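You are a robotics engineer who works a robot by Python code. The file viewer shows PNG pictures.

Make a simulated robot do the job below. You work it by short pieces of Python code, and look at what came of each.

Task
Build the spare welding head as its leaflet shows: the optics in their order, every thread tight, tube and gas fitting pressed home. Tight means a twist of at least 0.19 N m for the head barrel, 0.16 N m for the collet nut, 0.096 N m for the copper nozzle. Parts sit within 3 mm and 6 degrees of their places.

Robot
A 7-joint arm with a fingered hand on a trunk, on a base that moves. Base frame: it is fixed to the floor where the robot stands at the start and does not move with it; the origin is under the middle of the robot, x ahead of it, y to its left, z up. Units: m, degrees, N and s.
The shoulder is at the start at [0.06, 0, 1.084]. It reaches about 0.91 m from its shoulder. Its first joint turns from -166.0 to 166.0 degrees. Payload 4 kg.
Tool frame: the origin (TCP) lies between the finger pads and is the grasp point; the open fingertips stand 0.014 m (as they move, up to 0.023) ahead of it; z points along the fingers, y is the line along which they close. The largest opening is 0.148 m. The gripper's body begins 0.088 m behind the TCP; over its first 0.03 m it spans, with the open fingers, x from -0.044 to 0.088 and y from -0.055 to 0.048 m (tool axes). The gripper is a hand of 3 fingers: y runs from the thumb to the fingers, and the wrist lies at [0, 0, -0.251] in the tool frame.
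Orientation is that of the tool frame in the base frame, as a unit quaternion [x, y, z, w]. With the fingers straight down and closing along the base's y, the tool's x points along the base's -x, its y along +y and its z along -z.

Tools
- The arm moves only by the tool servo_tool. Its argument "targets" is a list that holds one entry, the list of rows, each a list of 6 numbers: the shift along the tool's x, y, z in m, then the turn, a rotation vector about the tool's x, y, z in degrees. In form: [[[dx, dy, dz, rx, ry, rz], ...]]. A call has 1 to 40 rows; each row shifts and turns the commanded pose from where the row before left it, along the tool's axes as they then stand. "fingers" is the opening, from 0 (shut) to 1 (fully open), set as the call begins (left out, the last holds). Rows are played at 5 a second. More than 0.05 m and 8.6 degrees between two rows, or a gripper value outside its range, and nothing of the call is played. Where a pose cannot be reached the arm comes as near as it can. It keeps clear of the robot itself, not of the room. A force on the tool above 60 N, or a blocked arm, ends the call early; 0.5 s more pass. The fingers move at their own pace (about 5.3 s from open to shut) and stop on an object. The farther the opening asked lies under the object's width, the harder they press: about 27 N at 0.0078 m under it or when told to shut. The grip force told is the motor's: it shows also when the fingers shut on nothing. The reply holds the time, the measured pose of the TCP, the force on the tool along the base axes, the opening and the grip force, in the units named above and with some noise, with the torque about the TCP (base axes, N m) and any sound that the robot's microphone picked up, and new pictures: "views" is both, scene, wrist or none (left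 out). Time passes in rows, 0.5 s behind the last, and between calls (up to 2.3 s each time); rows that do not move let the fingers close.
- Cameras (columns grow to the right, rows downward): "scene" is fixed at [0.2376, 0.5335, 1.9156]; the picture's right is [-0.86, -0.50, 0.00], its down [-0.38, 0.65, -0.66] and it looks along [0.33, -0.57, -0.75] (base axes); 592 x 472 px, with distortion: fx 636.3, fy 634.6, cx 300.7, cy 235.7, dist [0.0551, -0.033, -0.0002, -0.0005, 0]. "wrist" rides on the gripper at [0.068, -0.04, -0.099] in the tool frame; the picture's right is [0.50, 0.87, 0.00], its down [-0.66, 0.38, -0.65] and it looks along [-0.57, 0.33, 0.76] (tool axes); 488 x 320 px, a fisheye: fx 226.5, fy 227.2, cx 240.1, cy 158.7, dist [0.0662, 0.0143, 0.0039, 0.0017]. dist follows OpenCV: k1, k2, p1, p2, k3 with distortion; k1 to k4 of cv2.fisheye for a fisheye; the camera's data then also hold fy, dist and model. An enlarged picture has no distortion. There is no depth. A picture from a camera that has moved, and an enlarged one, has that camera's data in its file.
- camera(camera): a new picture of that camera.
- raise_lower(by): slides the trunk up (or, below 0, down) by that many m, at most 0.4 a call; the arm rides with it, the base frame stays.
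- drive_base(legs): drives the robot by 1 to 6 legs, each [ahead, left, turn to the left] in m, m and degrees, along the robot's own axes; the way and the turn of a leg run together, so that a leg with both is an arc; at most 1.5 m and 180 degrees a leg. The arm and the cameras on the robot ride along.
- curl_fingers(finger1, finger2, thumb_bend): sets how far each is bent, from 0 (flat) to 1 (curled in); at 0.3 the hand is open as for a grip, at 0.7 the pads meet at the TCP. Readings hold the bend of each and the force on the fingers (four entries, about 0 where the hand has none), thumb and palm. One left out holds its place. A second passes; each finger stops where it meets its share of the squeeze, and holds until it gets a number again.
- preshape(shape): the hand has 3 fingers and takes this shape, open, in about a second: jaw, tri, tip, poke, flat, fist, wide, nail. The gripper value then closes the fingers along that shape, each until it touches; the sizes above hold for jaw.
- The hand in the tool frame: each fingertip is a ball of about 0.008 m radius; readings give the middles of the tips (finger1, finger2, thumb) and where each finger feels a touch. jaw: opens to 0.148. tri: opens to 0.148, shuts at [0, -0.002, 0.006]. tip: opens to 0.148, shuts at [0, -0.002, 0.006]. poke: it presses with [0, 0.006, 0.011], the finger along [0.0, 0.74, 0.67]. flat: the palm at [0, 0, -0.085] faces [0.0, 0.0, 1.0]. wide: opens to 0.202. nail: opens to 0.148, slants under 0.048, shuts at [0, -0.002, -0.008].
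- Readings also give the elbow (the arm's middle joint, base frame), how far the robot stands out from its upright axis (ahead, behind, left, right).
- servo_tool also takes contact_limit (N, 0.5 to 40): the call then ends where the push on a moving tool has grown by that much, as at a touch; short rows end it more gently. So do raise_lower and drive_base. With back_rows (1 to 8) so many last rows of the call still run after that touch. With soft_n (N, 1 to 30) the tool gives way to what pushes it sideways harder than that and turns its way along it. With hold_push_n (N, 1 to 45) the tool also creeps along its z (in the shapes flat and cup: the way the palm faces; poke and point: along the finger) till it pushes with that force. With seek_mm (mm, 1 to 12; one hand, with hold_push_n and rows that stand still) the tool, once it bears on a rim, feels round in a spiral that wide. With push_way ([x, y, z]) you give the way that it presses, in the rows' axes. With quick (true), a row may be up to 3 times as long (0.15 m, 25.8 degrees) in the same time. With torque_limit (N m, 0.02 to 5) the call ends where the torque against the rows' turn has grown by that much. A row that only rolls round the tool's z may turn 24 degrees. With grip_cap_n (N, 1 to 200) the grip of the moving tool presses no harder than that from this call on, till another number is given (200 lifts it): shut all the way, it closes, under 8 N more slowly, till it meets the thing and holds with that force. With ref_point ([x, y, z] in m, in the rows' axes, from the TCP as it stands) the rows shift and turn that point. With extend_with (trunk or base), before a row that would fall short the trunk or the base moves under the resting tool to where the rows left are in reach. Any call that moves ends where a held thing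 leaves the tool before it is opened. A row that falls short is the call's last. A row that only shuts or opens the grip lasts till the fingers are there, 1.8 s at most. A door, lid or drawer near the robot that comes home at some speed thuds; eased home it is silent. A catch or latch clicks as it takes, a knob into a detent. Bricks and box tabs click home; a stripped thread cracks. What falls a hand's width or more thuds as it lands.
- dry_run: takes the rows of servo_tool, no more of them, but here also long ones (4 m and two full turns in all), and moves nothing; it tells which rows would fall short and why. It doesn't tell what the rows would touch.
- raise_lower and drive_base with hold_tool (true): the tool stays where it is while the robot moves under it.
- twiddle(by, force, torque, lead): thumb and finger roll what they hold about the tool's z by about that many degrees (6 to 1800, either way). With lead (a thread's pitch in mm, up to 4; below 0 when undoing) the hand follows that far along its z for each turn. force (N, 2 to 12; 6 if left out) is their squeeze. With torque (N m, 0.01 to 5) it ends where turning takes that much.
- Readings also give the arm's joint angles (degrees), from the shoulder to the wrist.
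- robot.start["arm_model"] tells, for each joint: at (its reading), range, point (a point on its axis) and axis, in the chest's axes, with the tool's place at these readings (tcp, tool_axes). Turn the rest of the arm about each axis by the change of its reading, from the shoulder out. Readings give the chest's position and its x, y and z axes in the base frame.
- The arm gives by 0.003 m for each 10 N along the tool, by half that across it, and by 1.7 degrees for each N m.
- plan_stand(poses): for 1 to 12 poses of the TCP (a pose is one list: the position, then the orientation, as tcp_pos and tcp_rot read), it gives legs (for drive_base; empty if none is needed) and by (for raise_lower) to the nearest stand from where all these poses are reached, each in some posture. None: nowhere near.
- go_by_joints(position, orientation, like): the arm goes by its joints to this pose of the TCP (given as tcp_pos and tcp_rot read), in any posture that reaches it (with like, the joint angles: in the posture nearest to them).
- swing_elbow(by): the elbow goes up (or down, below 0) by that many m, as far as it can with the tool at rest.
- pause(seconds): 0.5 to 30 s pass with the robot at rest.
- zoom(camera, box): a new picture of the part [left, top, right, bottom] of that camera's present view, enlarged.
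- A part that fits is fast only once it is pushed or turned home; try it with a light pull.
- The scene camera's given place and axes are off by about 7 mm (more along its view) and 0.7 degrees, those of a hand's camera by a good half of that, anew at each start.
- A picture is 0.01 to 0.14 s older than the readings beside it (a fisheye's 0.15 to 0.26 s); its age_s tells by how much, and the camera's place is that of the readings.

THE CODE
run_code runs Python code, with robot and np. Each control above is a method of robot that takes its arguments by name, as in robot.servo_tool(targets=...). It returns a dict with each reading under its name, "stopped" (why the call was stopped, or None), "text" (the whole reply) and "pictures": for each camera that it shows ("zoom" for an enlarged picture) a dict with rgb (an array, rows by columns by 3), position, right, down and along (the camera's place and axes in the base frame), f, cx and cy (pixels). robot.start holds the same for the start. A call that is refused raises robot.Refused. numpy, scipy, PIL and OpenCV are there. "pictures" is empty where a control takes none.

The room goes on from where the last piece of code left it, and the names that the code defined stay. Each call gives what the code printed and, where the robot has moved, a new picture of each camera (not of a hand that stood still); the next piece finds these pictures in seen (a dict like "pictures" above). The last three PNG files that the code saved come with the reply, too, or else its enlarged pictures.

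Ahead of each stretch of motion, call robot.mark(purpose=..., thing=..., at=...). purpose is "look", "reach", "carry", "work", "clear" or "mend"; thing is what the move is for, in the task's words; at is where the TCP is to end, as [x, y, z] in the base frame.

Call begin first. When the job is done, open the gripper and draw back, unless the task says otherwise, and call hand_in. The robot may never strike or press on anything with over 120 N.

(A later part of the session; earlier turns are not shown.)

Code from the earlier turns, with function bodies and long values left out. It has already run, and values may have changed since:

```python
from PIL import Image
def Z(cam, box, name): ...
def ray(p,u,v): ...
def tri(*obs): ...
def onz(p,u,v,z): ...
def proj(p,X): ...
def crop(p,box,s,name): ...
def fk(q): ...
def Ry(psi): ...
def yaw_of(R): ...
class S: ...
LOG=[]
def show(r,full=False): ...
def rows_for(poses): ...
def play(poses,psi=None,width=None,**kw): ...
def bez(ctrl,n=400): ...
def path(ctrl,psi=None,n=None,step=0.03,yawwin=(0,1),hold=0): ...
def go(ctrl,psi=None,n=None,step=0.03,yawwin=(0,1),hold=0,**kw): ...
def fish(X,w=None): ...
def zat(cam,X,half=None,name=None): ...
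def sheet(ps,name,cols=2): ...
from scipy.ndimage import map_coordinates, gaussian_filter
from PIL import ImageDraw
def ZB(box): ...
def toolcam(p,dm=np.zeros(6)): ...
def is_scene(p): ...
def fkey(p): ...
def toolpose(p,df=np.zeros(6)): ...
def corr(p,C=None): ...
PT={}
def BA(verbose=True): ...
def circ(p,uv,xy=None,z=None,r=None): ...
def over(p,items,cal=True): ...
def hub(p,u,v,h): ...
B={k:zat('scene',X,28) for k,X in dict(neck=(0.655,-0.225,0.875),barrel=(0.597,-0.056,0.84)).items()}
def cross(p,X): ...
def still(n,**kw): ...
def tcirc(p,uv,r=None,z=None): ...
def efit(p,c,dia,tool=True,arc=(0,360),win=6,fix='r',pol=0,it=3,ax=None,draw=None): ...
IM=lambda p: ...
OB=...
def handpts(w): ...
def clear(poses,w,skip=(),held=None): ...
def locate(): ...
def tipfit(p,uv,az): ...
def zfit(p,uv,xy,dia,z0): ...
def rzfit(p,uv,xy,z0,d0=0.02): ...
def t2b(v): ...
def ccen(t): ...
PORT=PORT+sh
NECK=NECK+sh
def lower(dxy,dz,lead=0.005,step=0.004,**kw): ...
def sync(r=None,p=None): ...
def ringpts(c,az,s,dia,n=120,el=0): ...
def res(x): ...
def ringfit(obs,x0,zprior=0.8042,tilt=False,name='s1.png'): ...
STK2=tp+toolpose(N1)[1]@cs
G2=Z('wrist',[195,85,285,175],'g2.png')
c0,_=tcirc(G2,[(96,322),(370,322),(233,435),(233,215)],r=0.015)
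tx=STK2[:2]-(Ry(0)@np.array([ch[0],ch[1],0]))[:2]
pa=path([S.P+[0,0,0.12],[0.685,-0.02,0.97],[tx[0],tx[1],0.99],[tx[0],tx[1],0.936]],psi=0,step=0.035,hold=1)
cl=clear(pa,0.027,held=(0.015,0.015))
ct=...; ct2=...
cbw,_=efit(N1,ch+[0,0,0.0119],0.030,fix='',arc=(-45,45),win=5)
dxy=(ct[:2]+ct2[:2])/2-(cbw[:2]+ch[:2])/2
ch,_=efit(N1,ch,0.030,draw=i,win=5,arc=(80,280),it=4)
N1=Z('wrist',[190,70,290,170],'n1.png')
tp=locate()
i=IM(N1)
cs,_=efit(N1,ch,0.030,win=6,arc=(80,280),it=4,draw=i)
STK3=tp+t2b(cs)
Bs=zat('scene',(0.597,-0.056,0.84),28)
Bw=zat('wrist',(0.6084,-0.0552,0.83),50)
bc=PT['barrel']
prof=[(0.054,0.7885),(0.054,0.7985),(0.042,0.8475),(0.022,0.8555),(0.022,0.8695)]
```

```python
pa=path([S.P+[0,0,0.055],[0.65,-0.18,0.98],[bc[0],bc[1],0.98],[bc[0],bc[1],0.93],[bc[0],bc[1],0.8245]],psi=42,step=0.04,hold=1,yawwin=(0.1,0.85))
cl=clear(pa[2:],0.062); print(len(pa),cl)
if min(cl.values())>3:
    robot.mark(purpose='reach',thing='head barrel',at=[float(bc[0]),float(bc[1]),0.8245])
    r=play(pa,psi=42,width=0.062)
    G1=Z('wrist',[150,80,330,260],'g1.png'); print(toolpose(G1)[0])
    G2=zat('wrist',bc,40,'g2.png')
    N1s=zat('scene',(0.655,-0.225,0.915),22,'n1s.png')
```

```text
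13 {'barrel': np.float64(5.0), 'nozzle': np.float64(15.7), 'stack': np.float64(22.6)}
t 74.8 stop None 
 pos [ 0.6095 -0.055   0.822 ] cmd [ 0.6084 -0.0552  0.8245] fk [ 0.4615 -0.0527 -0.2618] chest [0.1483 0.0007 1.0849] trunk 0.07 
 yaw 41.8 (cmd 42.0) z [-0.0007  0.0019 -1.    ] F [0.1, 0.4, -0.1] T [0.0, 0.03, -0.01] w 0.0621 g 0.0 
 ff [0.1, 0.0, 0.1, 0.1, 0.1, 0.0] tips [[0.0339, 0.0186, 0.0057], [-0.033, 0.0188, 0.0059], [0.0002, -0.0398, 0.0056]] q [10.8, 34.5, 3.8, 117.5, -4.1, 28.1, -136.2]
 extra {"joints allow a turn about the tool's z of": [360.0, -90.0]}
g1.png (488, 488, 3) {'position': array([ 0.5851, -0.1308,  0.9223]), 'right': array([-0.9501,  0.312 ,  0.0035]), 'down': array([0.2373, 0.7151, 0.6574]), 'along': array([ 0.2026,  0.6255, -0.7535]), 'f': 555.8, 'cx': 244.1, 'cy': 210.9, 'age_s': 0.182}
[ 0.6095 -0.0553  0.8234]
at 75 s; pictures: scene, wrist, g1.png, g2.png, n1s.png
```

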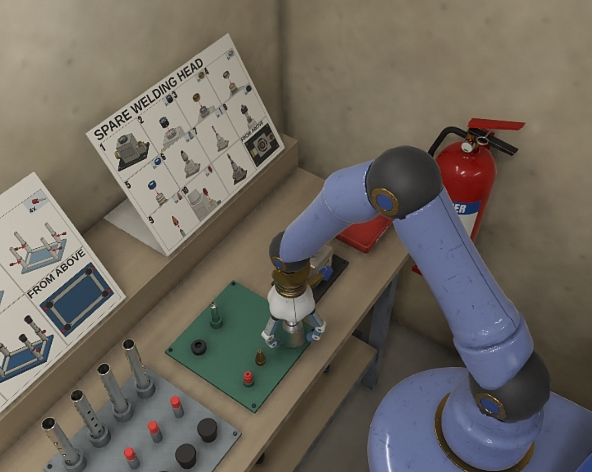

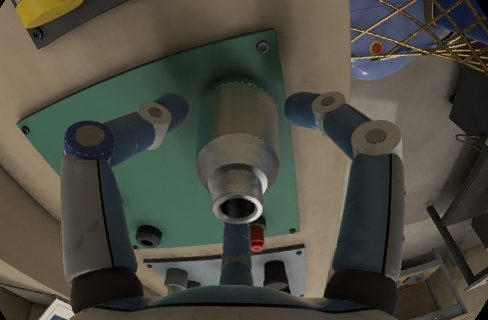

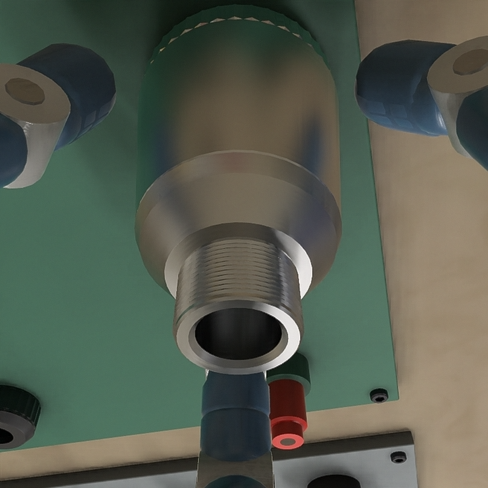

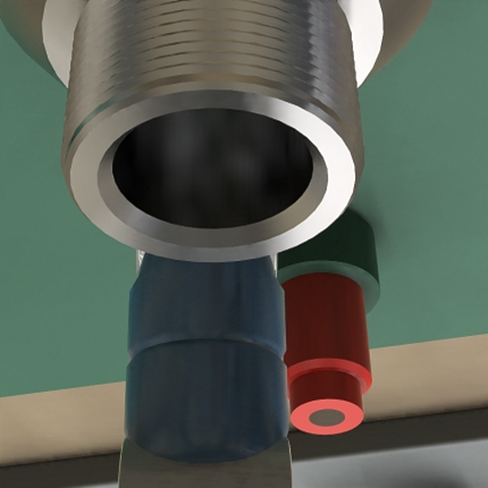

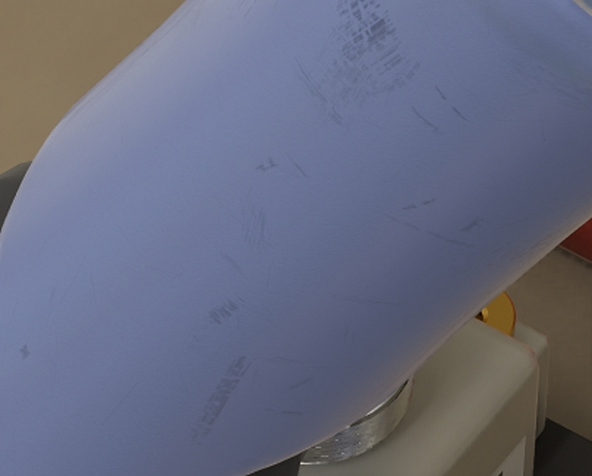

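```python
c0,_=tcirc(G2,[(70,178),(356,178),(213,90),(213,261)],z=-0.0465); print(c0)
bt0,DBT=efit(G2,c0[:3],c0[3],fix='z',win=3,arc=(60,300))
print(tcirc(G1,[(152,60),(180,32),(210,21),(238,17),(268,22),(297,34),(322,54)],z=0.0235))
K0=ZB([185,60,295,170]); KT0=G2
r=still(3,width=0,grip_cap_n=12); print(ccen(r['fingertips']))
K1=ZB([185,60,295,170]); KT1=ZB([200,170,280,250]); i=IM(KT1); bt1,_=efit(KT1,bt0,DBT,fix='r',win=14,arc=(60,300),draw=i,it=4,pol=-1)
sheet([K0,K1,i],'s1.png',3)
```

```text
[-0.0001  0.0014 -0.0465  0.0207]
  fit c(mm) [ -0.09   1.33 -46.5 ] dia 20.86 med 0.02
(array([0.0007, 0.0009, 0.0235, 0.0536]), 0.16)
t 76.6 stop None 
 pos [ 0.6096 -0.055   0.822 ] cmd [ 0.6084 -0.0552  0.8245] fk [ 0.4605 -0.0534 -0.2621] chest [0.1483 0.0007 1.0849] trunk 0.07 
 yaw 41.8 (cmd 42.0) z [-0.0007  0.0019 -1.    ] F [0.0, -0.9, 0.3] T [-0.08, -0.02, -0.02] w 0.0419 g 12.4 
 ff [10.4, 10.2, 0.0, 0.1, 10.7, 0.0] tips [[0.0261, 0.015, 0.0063], [-0.0242, 0.014, 0.0051], [-0.0003, -0.0276, 0.0054]] q [10.8, 34.5, 3.7, 117.6, -4.1, 28.1, -136.1]
 extra {'mean force': [0.27, -0.11, 0.06], 'touch': [[0.0211, 0.0117, 0.0063], [-0.0186, 0.0109, 0.0059], [0.0007, -0.023, 0.0051]], "joints allow a turn about the tool's z of": [360.0, -90.0]}
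[ 1.22  0.94 28.58]
  fit c(mm) [ -0.76   1.99 -47.11] dia 20.86 med 0.02
at 77 s; pictures: scene, wrist, s1.png
```

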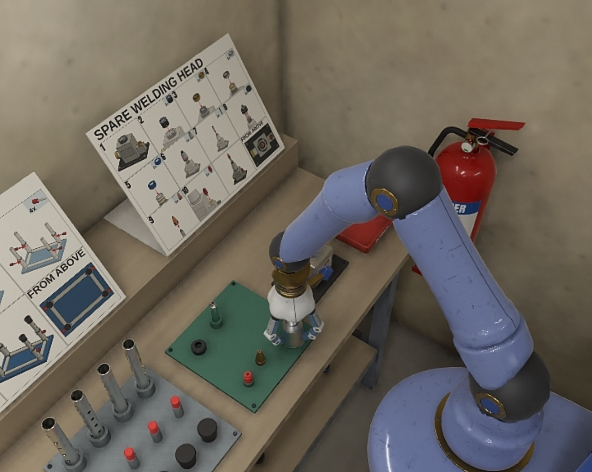

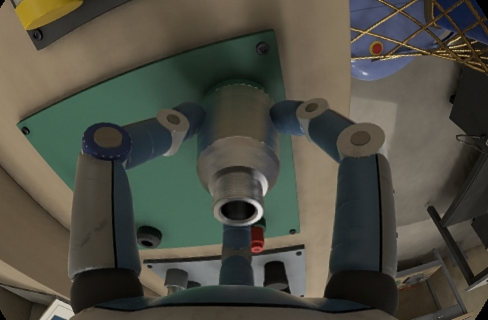

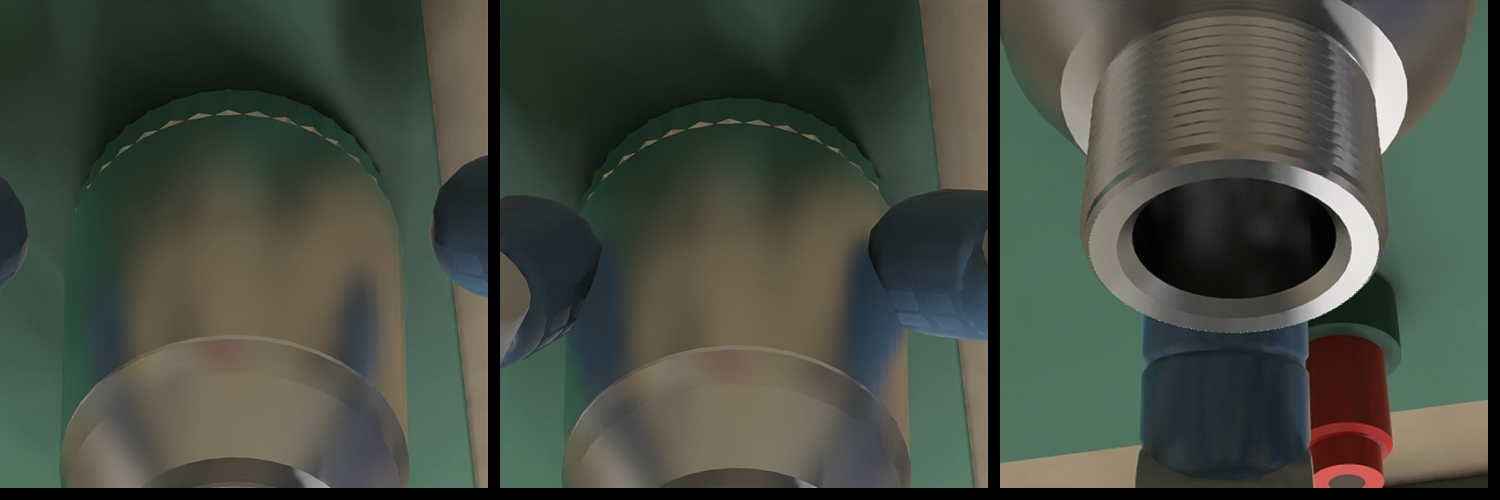

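```python
sync(); del OB['barrel']
hb=np.array([0.0,0.0015,0])
tx=NECK[:2]-(Ry(42)@hb)[:2]
pa=path([S.P+[0,0,0.14],[0.615,-0.08,1.01],[tx[0],tx[1],1.02],[tx[0],tx[1],0.968]],psi=42,step=0.035,hold=1)
cl=clear(pa,0.045,held=(0.027,0.035)); print(len(pa),cl)
print([np.round(p_,3) for p_,_ in pa[-7:]])
if min(cl.values())>4:
    robot.mark(purpose='carry',thing='head barrel',at=[float(tx[0]),float(tx[1]),0.908])
    r=play(pa,psi=42)
    N1s=zat('scene',(0.655,-0.225,0.93),40,'n1s.png')
    K1=ZB([185,30,295,140]); KT1=ZB([200,170,280,250]); i=IM(KT1); bt1,_=efit(KT1,bt1,DBT,fix='r',win=10,arc=(60,300),draw=i,it=4,pol=-1)
    sheet([K1,i,zat('wrist',PORT,30)],'s1.png',3); print(toolpose(K1)[0]); tp=locate()
```

```text
sync [ 0.6094 -0.0553  0.8227] 41.78 [-0.0012  0.003  -1.    ]
15 {'nozzle': np.float64(21.1), 'stack': np.float64(14.5)}
[array([ 0.639, -0.151,  0.997]), array([ 0.648, -0.179,  0.999]), array([ 0.656, -0.203,  0.994]), array([ 0.661, -0.219,  0.984]), array([ 0.663, -0.224,  0.973]), array([ 0.663, -0.225,  0.968]), array([ 0.663, -0.225,  0.968])]
t 79.8 stop None 
 pos [ 0.6621 -0.2241  0.9681] cmd [ 0.6629 -0.2248  0.968 ] fk [ 0.5147 -0.2222 -0.115 ] chest [0.1485 0.0006 1.0845] trunk 0.07 
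 yaw 42.2 (cmd 42.0) z [ 0.  0. -1.] F [-0.4, 0.3, -2.3] T [0.01, -0.02, -0.03] w 0.0416 g 11.3 
 ff [10.8, 10.8, 0.0, 0.0, 10.8, 0.1] tips [[0.0248, 0.0141, 0.0068], [-0.0242, 0.014, 0.0051], [-0.0003, -0.0276, 0.0054]] q [26.7, 31.7, 0.9, 88.6, -0.5, 59.6, -158.0]
 extra {'touch': [[0.0209, 0.0118, 0.0059], [-0.0191, 0.012, 0.0059], [0.0004, -0.0233, 0.0065]], "joints allow a turn about the tool's z of": [360.0, -50.0]}
  fit c(mm) [ -0.53   1.87 -47.01] dia 20.86 med 0.02
[ 0.6616 -0.2253  0.9687]
  fit c(mm) [ 656.19 -282.78  836.  ] dia 21.32 med 0.00
  tcp by port [ 0.6615 -0.2236  0.9685]
at 80 s; pictures: scene, wrist, n1s.png, s1.png
```

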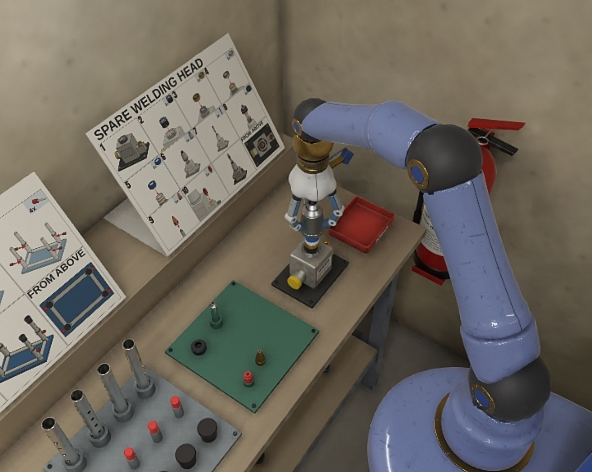

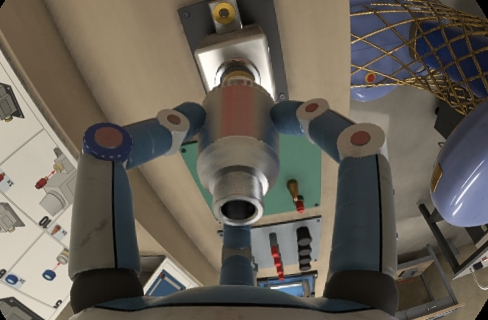

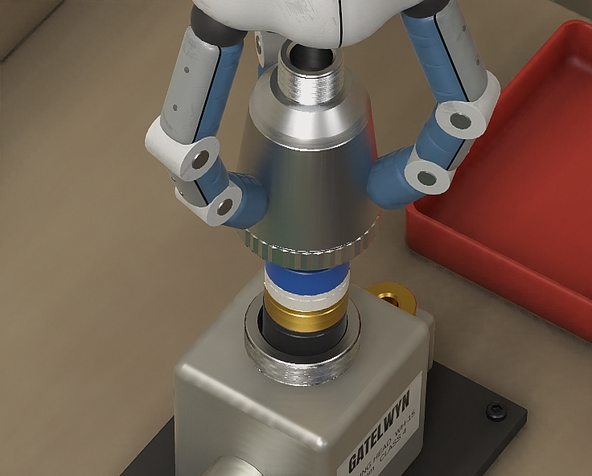

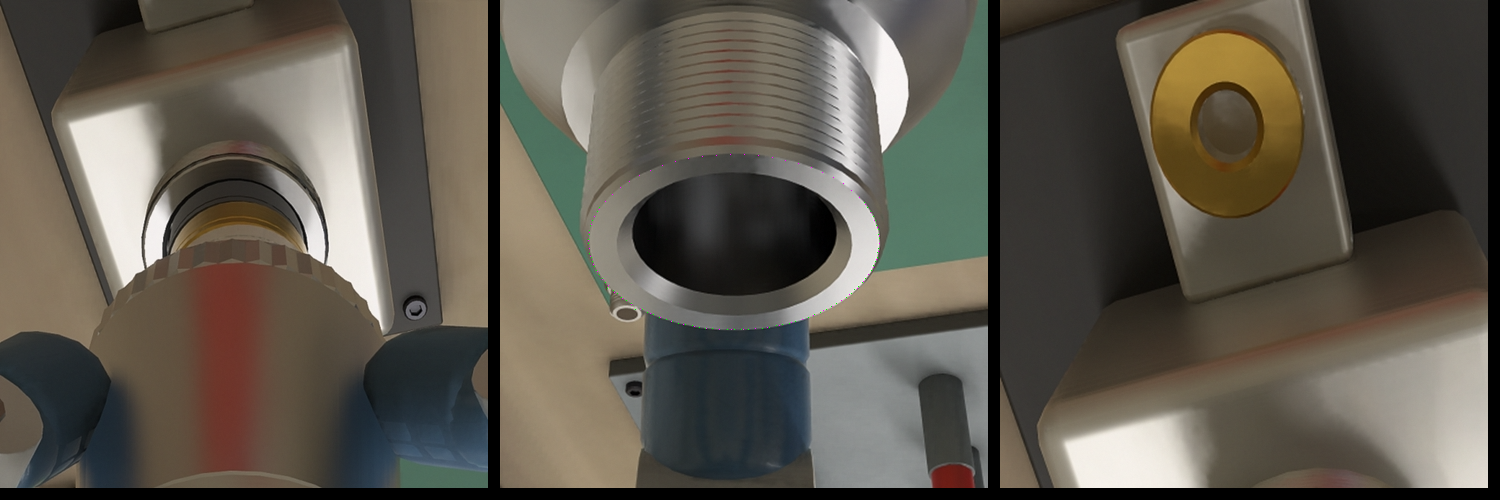

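```python
K2=ZB([195,45,280,130]); i=IM(K2); Rt=toolpose(K2)[1]
nt=Rt.T@(NECK-tp); print('neck pred',nt*1e3)
n1,d1=efit(K2,nt,0.0393,fix='z',arc=(-95,95),win=5,draw=i)
n2,d2=efit(K2,nt,0.0321,fix='z',arc=(-85,85),win=4,draw=i,pol=1)
b1_,db=efit(K2,[0,0.0015,0.0235],0.052,fix='z',arc=(-55,55),win=6,draw=i)
Sx=zat('scene',(0.655,-0.225,0.945),30)
bb=tp+Rt@np.array([0,0.0015,0.0235]); btp=tp+Rt@bt1; print(bb,btp)
i2=over(Sx,[(NECK,[(0.041,0.8782),(0.03,0.9099)]),(bb,[(0.053,bb[2]),(0.053,bb[2]-0.010)]),(btp,[(DBT,btp[2]),(0.041,btp[2]-0.024)])])
sheet([i.resize((976,976),Image.LANCZOS),i2.crop((130,0,480,476)).resize((700,952),Image.LANCZOS)],'s1.png')
```

```text
neck pred [-0.1534 -0.2435 89.8422]
  fit c(mm) [ 0.38  0.24 89.84] dia 40.48 med 0.09
  fit c(mm) [ 1.   -0.4  89.84] dia 30.09 med 0.08
  fit c(mm) [-0.14  1.79 23.5 ] dia 52.40 med 0.02
[ 0.6606 -0.2225  0.945 ] [ 0.6606 -0.2218  1.0156]
at 80 s; pictures: s1.png
```

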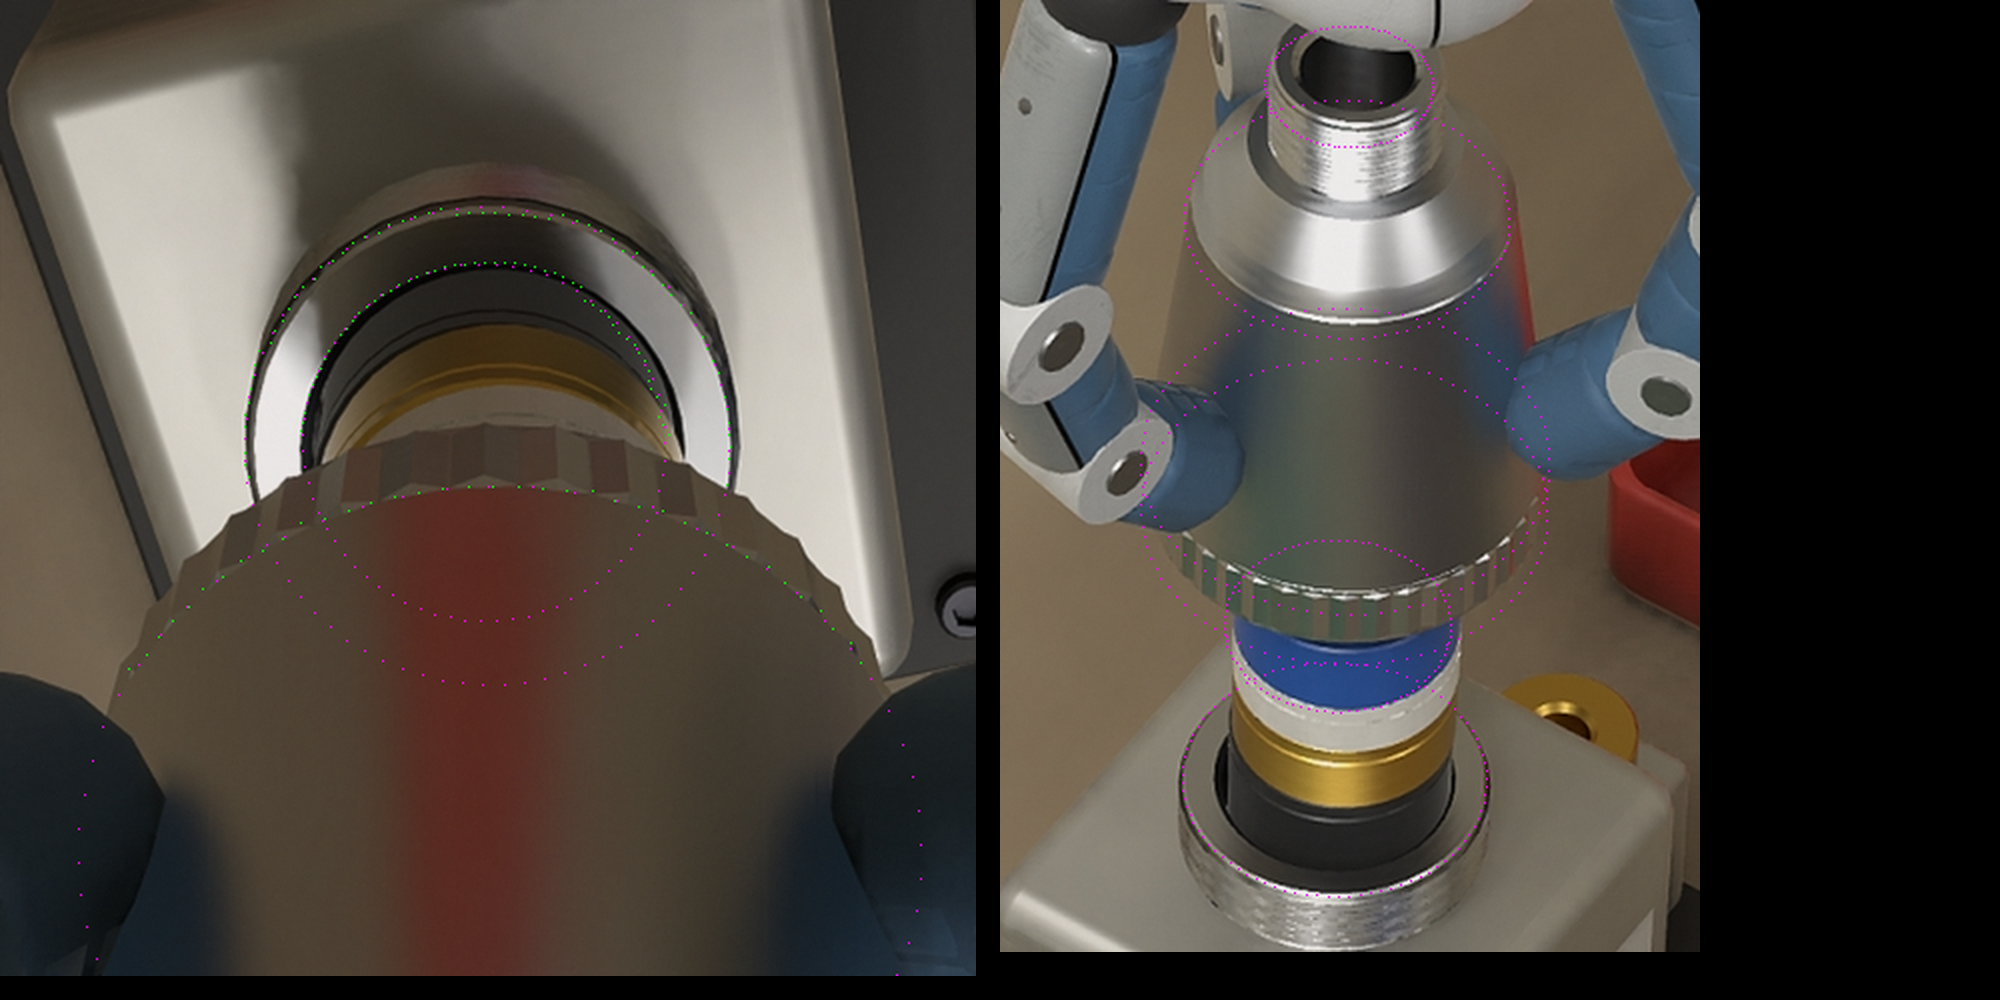

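```python
dxy=S.R.T@np.array([0.0012,0,0])
r=lower(dxy,0.064,lead=0.008,step=0.005,contact_limit=3)
N1s=zat('scene',(0.655,-0.225,0.90),40,'n1s.png'); K1=Z('wrist',[185,40,295,150],'k1.png')
tp=locate(); KT1=ZB([200,170,280,250]); bt2,_=efit(KT1,bt1,DBT,fix='r',win=10,arc=(60,300),it=4,pol=-1)
```

```text
t 83.4 stop stopped in row 14: the force on the tool changed by as much as was asked; the commanded pose now lies on the row's line, as far along as the tool got 
 pos [ 0.6633 -0.225   0.9053] cmd [ 0.6641 -0.2248  0.904 ] fk [ 0.5159 -0.2221 -0.1782] chest [0.1483 0.0006 1.0845] trunk 0.07 
 yaw 42.2 (cmd 42.0) z [ 0.  0. -1.] F [-0.5, 0.0, -2.3] T [0.05, -0.02, -0.01] w 0.0407 g 12.3 
 ff [11.6, 10.5, 0.0, 0.0, 9.7, 0.0] tips [[0.0251, 0.0172, 0.0062], [-0.024, 0.0153, 0.0055], [-0.0001, -0.0272, 0.0054]] q [27.0, 37.1, 1.4, 91.7, -1.0, 51.2, -157.6]
 extra {'touch': [[0.0204, 0.0126, 0.0061], [-0.0189, 0.0134, 0.0055], [0.0008, -0.0222, 0.0062]], "joints allow a turn about the tool's z of": [360.0, -50.0], 'stopped in row 14': "the force on the tool changed by as much as was asked; the commanded pose now lies on the row's line, as far along as the tool got"}
k1.png (488, 488, 3) {'position': array([ 0.6388, -0.3005,  1.0062]), 'right': array([-0.952 ,  0.3062, -0.0018]), 'down': array([0.2303, 0.7201, 0.6545]), 'along': array([ 0.2017,  0.6227, -0.756 ]), 'f': 912.9, 'cx': 244.3, 'cy': 522.7, 'age_s': 0.175}
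  fit c(mm) [ 656.67 -282.02  834.56] dia 21.32 med 0.03
  tcp by port [ 0.6626 -0.2243  0.9083]
  fit c(mm) [ -0.76   2.8  -46.87] dia 20.86 med 0.02
at 83 s; pictures: scene, wrist, n1s.png, k1.png
```

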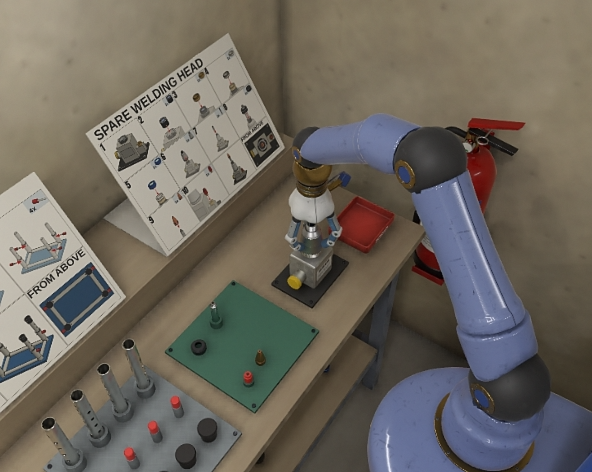

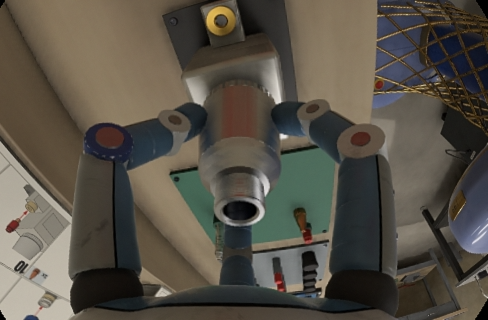

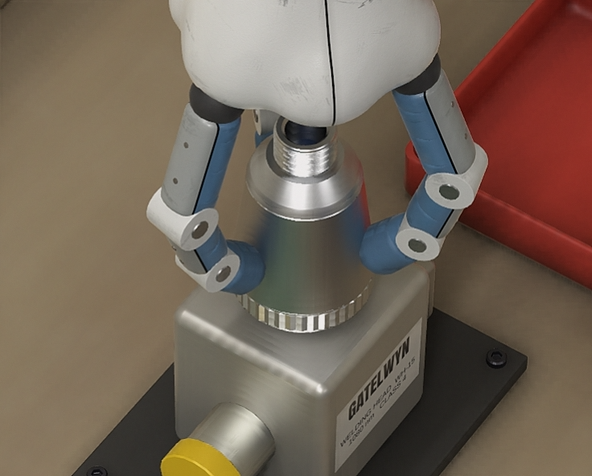

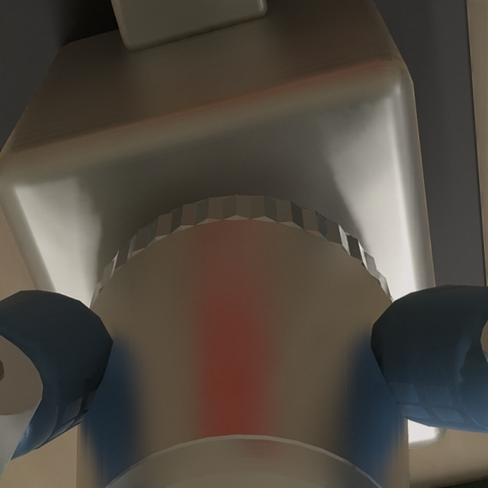

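```python
def turn(deg,step,ref,tl,push=None,lead=0.0,**kw):
    n=int(np.ceil(abs(deg)/step)); rows=[[0,0,lead*deg/n/360,0,0,deg/n]]*n
    if push: kw['hold_push_n']=push
    if tl: kw['torque_limit']=tl
    q0=S.last['joint angles'][6]; psi0=S.psi
    r=robot.servo_tool(targets=[rows],ref_point=[float(ref[0]),float(ref[1]),0.0],**kw)
    S.last=r; S.psi=psi0-(r['joint angles'][6]-q0); sync(r); LOG.append((S.P.copy(),S.psi,r)); show(r); print(' turned %.1f'%(psi0-S.psi),'cc',ccen(r['fingertips']))
    return r
sync(); print(ccen(r['fingertips']))
robot.mark(purpose='work',thing='head barrel: screw it on',at=[float(S.P[0]),float(S.P[1]),0.899])
r=turn(160,16,[0.001,0.0017],0.14,push=2)
N1s=zat('scene',(0.655,-0.225,0.90),40,'n1s.png')
KT1=ZB([200,170,280,250]); bt2,_=efit(KT1,bt2,DBT,fix='r',win=12,arc=(60,300),it=4,pol=-1)
```

```text
sync [ 0.6633 -0.225   0.9063] 42.15 [ 0.0008  0.0002 -1.    ]
[ 1.12  1.46 28.68]
sync [ 0.6598 -0.2245  0.9056] -117.68 [ 0.0033 -0.0051 -1.    ]
t 85.8 stop None 
 pos [ 0.6602 -0.2245  0.9051] cmd [ 0.6598 -0.2245  0.9056] fk [ 0.5118 -0.2223 -0.1783] chest [0.1483 0.0005 1.0845] trunk 0.07 
 yaw -117.6 (cmd -117.7) z [ 0.0041 -0.0068 -1.    ] F [-1.1, -1.3, -2.3] T [-0.01, -0.03, 0.04] w 0.0406 g 12.0 
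 ff [11.7, 11.2, 0.0, 0.1, 9.6, 0.0] tips [[0.0247, 0.0165, 0.0062], [-0.024, 0.0153, 0.0055], [-0.0004, -0.026, 0.0061]] q [3.3, 40.6, -32.6, 93.0, 25.6, 53.7, -17.4]
 extra {'touch': [[0.0201, 0.0141, 0.006], [-0.0186, 0.013, 0.0062], [0.0004, -0.0212, 0.006]], "joints allow a turn about the tool's z of": [210.0, -210.0]}
 turned 159.8 cc [ 0.69  2.02 28.04]
  fit c(mm) [  0.89   2.46 -48.11] dia 20.86 med 0.11
at 86 s; pictures: scene, wrist, n1s.png
```

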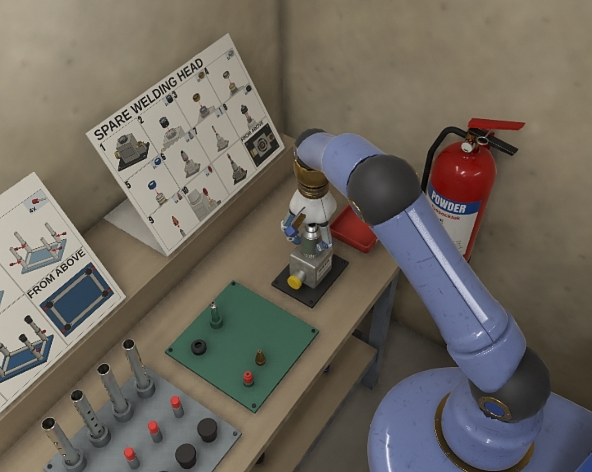

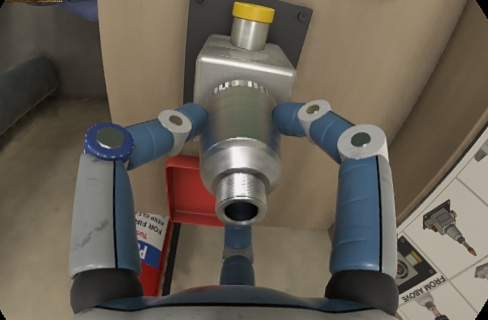

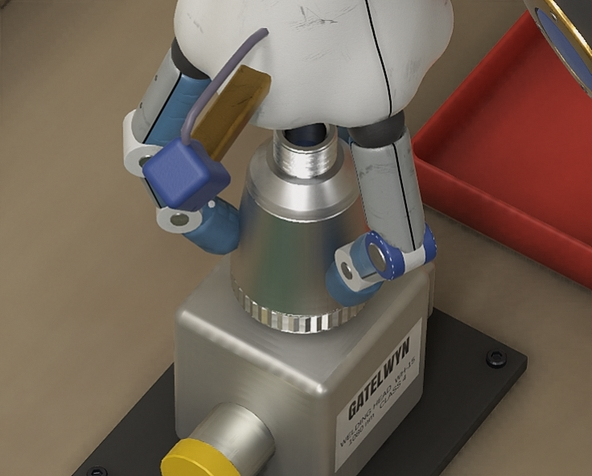

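```python
print(r['text'])
Sx=zat('scene',(0.655,-0.225,0.905),30); i=IM(Sx)
def hfit(p,xy,dia,z0,arc=(-60,60),win=8,pol=0,draw=None):
    q=corr(p); img=np.log(gaussian_filter(p['rgb'].astype(float).mean(-1),0.8)+25); a0=np.arctan2(q['position'][1]-xy[1],q['position'][0]-xy[0])
    an=a0+np.radians(np.arange(arc[0],arc[1],2.)); zs=z0+np.arange(-win,win,0.05)*1e-3
    I=np.array([map_coordinates(img,proj(q,np.stack([xy[0]+dia/2*np.cos(an),xy[1]+dia/2*np.sin(an),0*an+z_],1)).T[::-1],order=1) for z_ in zs])
    G=np.gradient(I,axis=0); g=(np.abs(G) if pol==0 else pol*G).mean(1); z=zs[g.argmax()]
    if draw is not None:
        dr=ImageDraw.Draw(draw)
        for u,v in proj(q,np.stack([xy[0]+dia/2*np.cos(an),xy[1]+dia/2*np.sin(an),0*an+z],1)): dr.point((u,v),fill=(255,0,255))
    return round(z,5)
print(hfit(Sx,NECK,0.041,0.930,arc=(-30,50),draw=i,pol=1),hfit(Sx,NECK,0.053,0.873,arc=(-50,20),win=5,draw=i))
i.save('s1.png')
```

```text
t: 85.8
tcp_pos: [0.6602, -0.2245, 0.9051]
tcp_rot: [0.855, 0.518, 0.0, 0.004]
contact_force: [-1.1, -1.3, -2.3]
wrist_torque: [-0.01, -0.03, 0.04]
gripper_width: 0.0406
grip_force: 12.0
shape: tip
bend: [0.58, 0.59, 0.59]
finger forces: [11.7, 11.2, 0.0, 0.1, 9.6, 0.0]
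fingertips: [[0.0247, 0.0165, 0.0062], [-0.024, 0.0153, 0.0055], [-0.0004, -0.026, 0.0061]]
touch: [[0.0201, 0.0141, 0.006], [-0.0186, 0.013, 0.0062], [0.0004, -0.0212, 0.006]]
joint angles: [3.3, 40.6, -32.6, 93.0, 25.6, 53.7, -17.4]
elbow: [0.4509, -0.0347, 1.3205]
joints allow a turn about the tool's z of: [210.0, -210.0]
trunk travel left (down, up): [-0.52, 0.07]
robot x, y, heading: [0.1482, 0.0005, -0.3]
stands out: [0.575, 0.286, 0.321, 0.29]
chest position: [0.1483, 0.0005, 1.0845]
chest axes: [[1.0, -0.0041, -0.0001], [0.0041, 1.0, 0.0001], [0.0001, -0.0001, 1.0]]
0.9277 0.8738
at 86 s; pictures: s1.png
```

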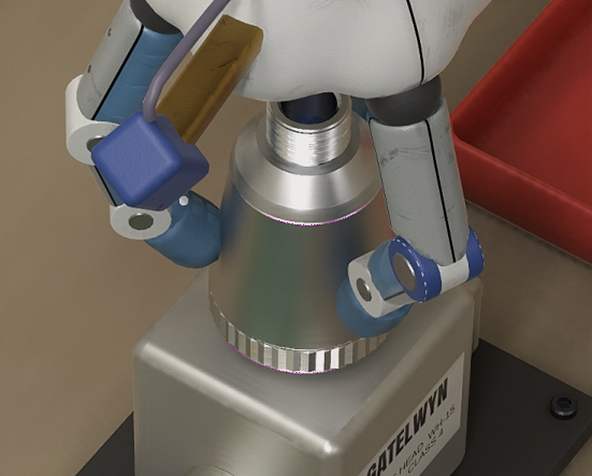

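```python
r=turn(180,18,[0.0008,0.0018],0.14,push=4)
Sx=zat('scene',(0.655,-0.225,0.905),30); i=IM(Sx)
print(hfit(Sx,NECK,0.041,0.926,arc=(-30,50),draw=i,pol=1),hfit(Sx,NECK,0.053,0.871,arc=(-50,20),win=5,draw=i))
i.save('s1.png')
```

```text
sync [ 0.664  -0.2244  0.9044] -297.86 [ 0.0006 -0.0031 -1.    ]
t 88.3 stop None 
 pos [ 0.6639 -0.2235  0.904 ] cmd [ 0.664  -0.2244  0.9044] fk [ 0.5162 -0.2219 -0.1796] chest [0.1484 0.0007 1.0846] trunk 0.07 
 yaw 62.1 (cmd -297.9) z [-0.0007 -0.0027 -1.    ] F [2.9, 0.6, 3.5] T [0.07, 0.02, -0.02] w 0.0409 g 12.2 
 ff [11.2, 11.9, 0.0, 0.0, 11.0, 0.1] tips [[0.0239, 0.0159, 0.0061], [-0.024, 0.0153, 0.0055], [0.0004, -0.0268, 0.006]] q [-14.2, 56.5, -64.6, 91.9, 54.4, 67.7, 144.8]
 extra {'touch': [[0.0211, 0.0136, 0.0065], [-0.0185, 0.0129, 0.0062], [0.0003, -0.0213, 0.006]], "joints allow a turn about the tool's z of": [30.0, -360.0]}
 turned 180.2 cc [ 0.13  1.16 27.97]
0.9182 0.87485
at 88 s; pictures: scene, wrist, s1.png
```

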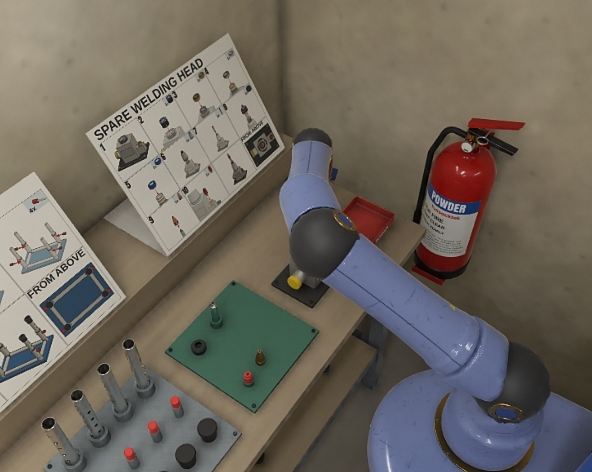

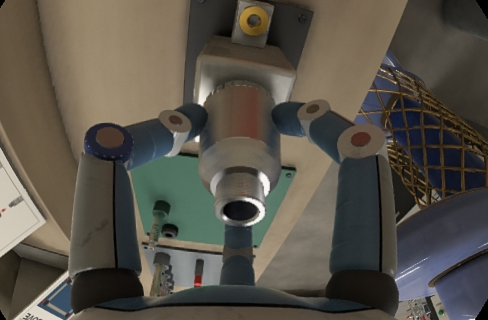

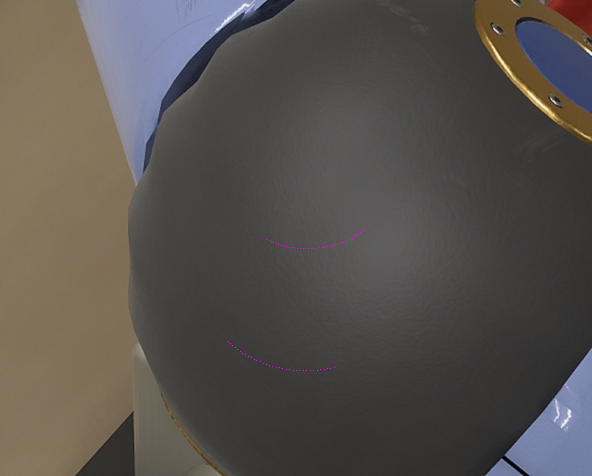

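```python
tp=locate(); KT1=ZB([200,170,280,250]); bt2,_=efit(KT1,[0,0.0015,-0.048],DBT,fix='r',win=14,arc=(60,300),it=4,pol=-1); print('barrel top',tp+S.R@bt2)
AX=np.array([0.6621,-0.2243])
def rewind(psi,width,xy=None,dz=0.0,step=23.5):
    P0=S.P.copy(); T=np.r_[(AX if xy is None else xy),P0[2]+dz]; n=int(np.ceil(abs(psi-S.psi)/step)); d=(S.psi-psi)/n
    fixr=rows_for([(T,Ry(S.psi))])[0]
    rows=[[0.0]*6,fixr]+[[0,0,0,0,0,float(d)]]*n
    r=robot.servo_tool(targets=[rows],fingers=width/0.148); S.last=r; S.psi=psi; sync(r); LOG.append((S.P.copy(),S.psi,r)); show(r); return r
r=rewind(42,0.055,dz=0.0008)
tp=locate(); KT1=ZB([200,170,280,250]); i0=IM(KT1); bt2,_=efit(KT1,[0,0.0005,-0.047],DBT,fix='r',win=18,arc=(60,300),it=4,pol=-1,draw=i0); print('barrel top',tp+S.R@bt2)
Sx=zat('scene',(0.655,-0.225,0.905),30); i=IM(Sx)
print(hfit(Sx,NECK,0.041,0.926,arc=(-30,50),draw=i,pol=1),hfit(Sx,NECK,0.053,0.871,arc=(-50,20),win=5,draw=i))
sheet([i,i0],'s1.png')
```

```text
fit c(mm) [ 657.18 -288.39  870.51] dia 21.32 med 0.12
  tcp by port [ 0.6633 -0.2178  0.8694]
  fit c(mm) [ -0.61   2.88 -47.05] dia 20.86 med 0.02
barrel top [ 0.661  -0.2158  0.9164]
sync [ 0.6622 -0.2239  0.9044] 42.4 [-0.0001  0.0006 -1.    ]
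t 93.4 stop None 
 pos [ 0.6622 -0.2239  0.904 ] cmd [ 0.6622 -0.2239  0.9044] fk [ 0.5142 -0.2212 -0.1802] chest [0.1483 0.0007 1.0844] trunk 0.07 
 yaw 42.3 (cmd 42.4) z [ 0.0019  0.0007 -1.    ] F [0.2, 0.2, 0.0] T [-0.01, -0.02, -0.02] w 0.0537 g 0.0 
 ff [0.0, 0.0, 0.0, 0.1, 0.0, 0.0] tips [[0.0314, 0.0192, 0.0056], [-0.0306, 0.017, 0.0062], [-0.0002, -0.0349, 0.0058]] q [32.9, 37.4, 9.7, 92.2, -7.5, 51.1, -153.1]
 extra {"joints allow a turn about the tool's z of": [360.0, -50.0]}
  fit c(mm) [ 658.56 -280.9   833.85] dia 21.32 med 0.02
  tcp by port [ 0.66   -0.224   0.9066]
  fit c(mm) [ -2.07   1.37 -47.45] dia 20.86 med 0.00
barrel top [ 0.6606 -0.2216  0.954 ]
0.927 0.8731
at 93 s; pictures: scene, wrist, s1.png
```

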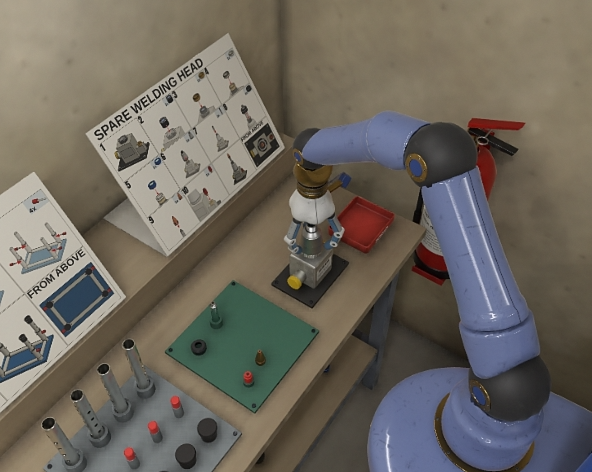

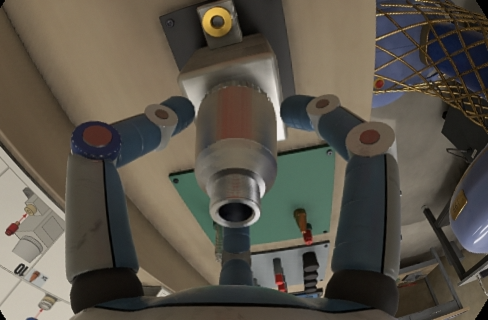

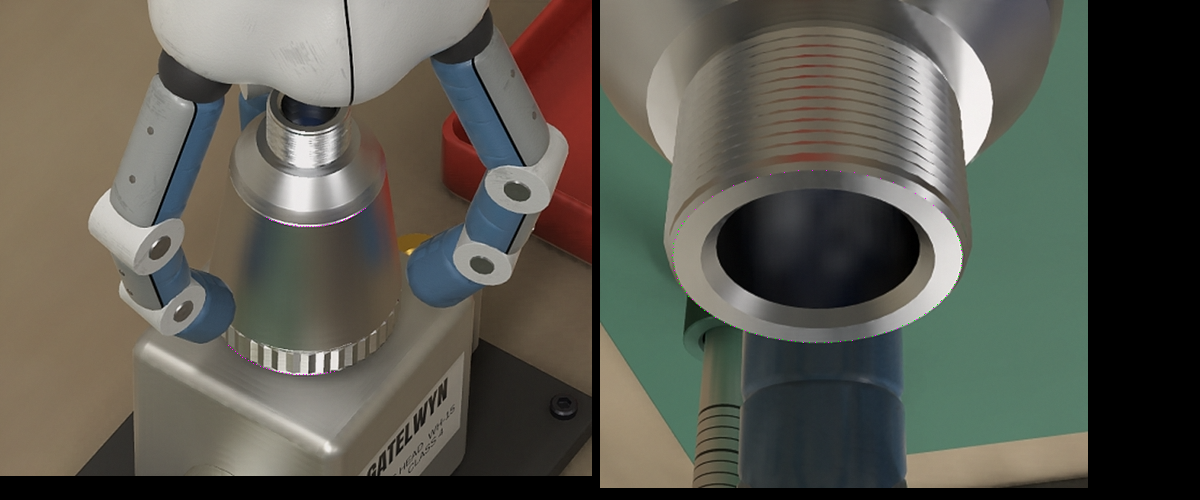

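```python
def bh():
    Sx=zat('scene',(0.655,-0.225,0.905),30); i=IM(Sx); h=hfit(Sx,NECK,0.041,0.924,arc=(-30,50),draw=i,pol=1,win=6); i.save('s1.png'); print('SHOULDER',h); return h
for k in range(2):
    r=still(1,width=0,grip_cap_n=7); cc=ccen(r['fingertips'])[:2]/1e3; print('cc',cc)
    r=turn(340,20,cc,0.12,push=3)
    if r['stopped'] or np.hypot(*r['contact_force'][:2])>7 or abs(r['wrist_torque'][2])>0.1: break
    r=rewind(42,0.055,dz=0.0005); bh()
```

```text
t 94.4 stop None 
 pos [ 0.6623 -0.224   0.9036] cmd [ 0.6622 -0.2239  0.9044] fk [ 0.5139 -0.2226 -0.1803] chest [0.1484 0.0006 1.0844] trunk 0.07 
 yaw 42.1 (cmd 42.4) z [ 0.  0. -1.] F [0.8, -1.2, 0.8] T [-0.04, 0.02, -0.02] w 0.0441 g 7.0 
 ff [5.3, 4.9, 0.1, 0.0, 6.6, 0.0] tips [[0.0254, 0.0144, 0.0063], [-0.026, 0.0146, 0.0062], [0.0001, -0.0291, 0.0061]] q [32.9, 37.4, 9.5, 92.2, -7.4, 51.0, -152.8]
 extra {'mean force': [0.17, -0.15, 0.04], 'touch': [[0.0226, 0.0106, 0.0068], [-0.0201, 0.0133, 0.0056], [0.0003, -0.0239, 0.0055]], "joints allow a turn about the tool's z of": [360.0, -50.0]}
cc [-0.0004  0.0003]
sync [ 0.6621 -0.2244  0.902 ] -298.04 [ 0.0037  0.0003 -1.    ]
t 98.3 stop None 
 pos [ 0.6616 -0.2243  0.901 ] cmd [ 0.6621 -0.2244  0.902 ] fk [ 0.5143 -0.2222 -0.1826] chest [0.1481 0.0007 1.0844] trunk 0.07 
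 yaw 62.0 (cmd -298.0) z [ 0.0027 -0.0007 -1.    ] F [0.7, -0.2, 3.1] T [0.04, -0.01, 0.04] w 0.0432 g 6.6 
 ff [6.5, 6.2, 0.1, 0.1, 7.4, 0.0] tips [[0.0254, 0.0144, 0.0063], [-0.0249, 0.0148, 0.006], [0.0001, -0.0291, 0.0061]] q [-12.3, 53.8, -60.3, 92.4, 50.9, 64.8, 146.6]
 extra {'touch': [[0.022, 0.011, 0.007], [-0.0198, 0.0129, 0.0058], [-0.0016, -0.0232, 0.0059]], "joints allow a turn about the tool's z of": [30.0, -360.0]}
 turned 340.4 cc [ 0.13 -0.01 29.09]
sync [ 0.6605 -0.2253  0.9008] 42.47 [-0.0017 -0.0033 -1.    ]
t 103.0 stop None 
 pos [ 0.6604 -0.225   0.8996] cmd [ 0.6605 -0.2253  0.9008] fk [ 0.5134 -0.2232 -0.183 ] chest [0.1484 0.0008 1.0844] trunk 0.071 
 yaw 42.6 (cmd 42.5) z [-0.0011 -0.0026 -1.    ] F [0.4, -0.3, 0.0] T [0.0, -0.01, -0.02] w 0.0543 g 0.0 
 ff [0.0, 0.0, 0.1, 0.0, 0.0, 0.1] tips [[0.0307, 0.0181, 0.0064], [-0.0299, 0.0181, 0.006], [0.0002, -0.035, 0.0065]] q [37.8, 38.3, 16.5, 92.4, -13.4, 51.2, -148.9]
 extra {"joints allow a turn about the tool's z of": [360.0, -50.0]}
SHOULDER 0.9256
t 104.0 stop None 
 pos [ 0.6606 -0.2251  0.8997] cmd [ 0.6605 -0.2253  0.9008] fk [ 0.5128 -0.2225 -0.1835] chest [0.1484 0.0006 1.0844] trunk 0.071 
 yaw 42.3 (cmd 42.5) z [-0.0011 -0.0026 -1.    ] F [0.1, 0.3, -0.2] T [-0.01, -0.02, 0.03] w 0.0431 g 6.9 
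 ff [4.6, 5.2, 0.0, 0.0, 5.7, 0.1] tips [[0.0251, 0.0148, 0.0065], [-0.0264, 0.015, 0.006], [0.0, -0.0299, 0.0064]] q [37.8, 38.3, 16.5, 92.5, -13.3, 51.2, -148.8]
 extra {'mean force': [0.45, -0.11, 0.27], 'touch': [[0.0199, 0.0115, 0.0057], [-0.0215, 0.0107, 0.0064], [0.0004, -0.0241, 0.007]], "joints allow a turn about the tool's z of": [360.0, -50.0]}
cc [-0.0007 -0.0001]
sync [ 0.6617 -0.2253  0.8986] -298.07 [-0.0013  0.0012 -1.    ]
t 107.9 stop None 
 pos [ 0.6619 -0.2256  0.8987] cmd [ 0.6617 -0.2253  0.8986] fk [ 0.5138 -0.2223 -0.1859] chest [0.148  0.0007 1.0844] trunk 0.071 
 yaw 62.0 (cmd -298.1) z [-0.0027  0.0007 -1.    ] F [-1.0, -0.8, 2.3] T [-0.06, 0.0, 0.0] w 0.0441 g 7.3 
 ff [6.5, 7.2, 0.1, 0.0, 7.3, 0.0] tips [[0.0251, 0.014, 0.0045], [-0.0254, 0.0158, 0.0049], [-0.0001, -0.0294, 0.0054]] q [-10.4, 52.0, -56.5, 92.3, 47.7, 62.8, 148.6]
 extra {'touch': [[0.0198, 0.0122, 0.0059], [-0.0207, 0.0109, 0.006], [0.0013, -0.0249, 0.0067]], "joints allow a turn about the tool's z of": [30.0, -360.0]}
 turned 340.5 cc [-0.68 -0.05 29.36]
sync [ 0.6621 -0.2244  0.8976] 42.42 [ 0.     -0.0056 -1.    ]
t 112.6 stop None 
 pos [ 0.6624 -0.2247  0.8974] cmd [ 0.6621 -0.2244  0.8976] fk [ 0.5147 -0.2213 -0.1855] chest [0.1483 0.0007 1.084 ] trunk 0.071 
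 yaw 42.5 (cmd 42.4) z [ 0.0003 -0.0063 -1.    ] F [-0.1, -0.2, 0.4] T [0.02, -0.03, 0.04] w 0.0547 g 0.1 
 ff [0.0, 0.1, 0.0, 0.1, 0.1, 0.1] tips [[0.0304, 0.0182, 0.0056], [-0.0286, 0.017, 0.006], [-0.0003, -0.0351, 0.0059]] q [40.1, 39.0, 20.1, 92.6, -16.4, 51.1, -146.5]
 extra {"joints allow a turn about the tool's z of": [360.0, -50.0]}
SHOULDER 0.92415
at 113 s; pictures: scene, wrist, s1.png
```

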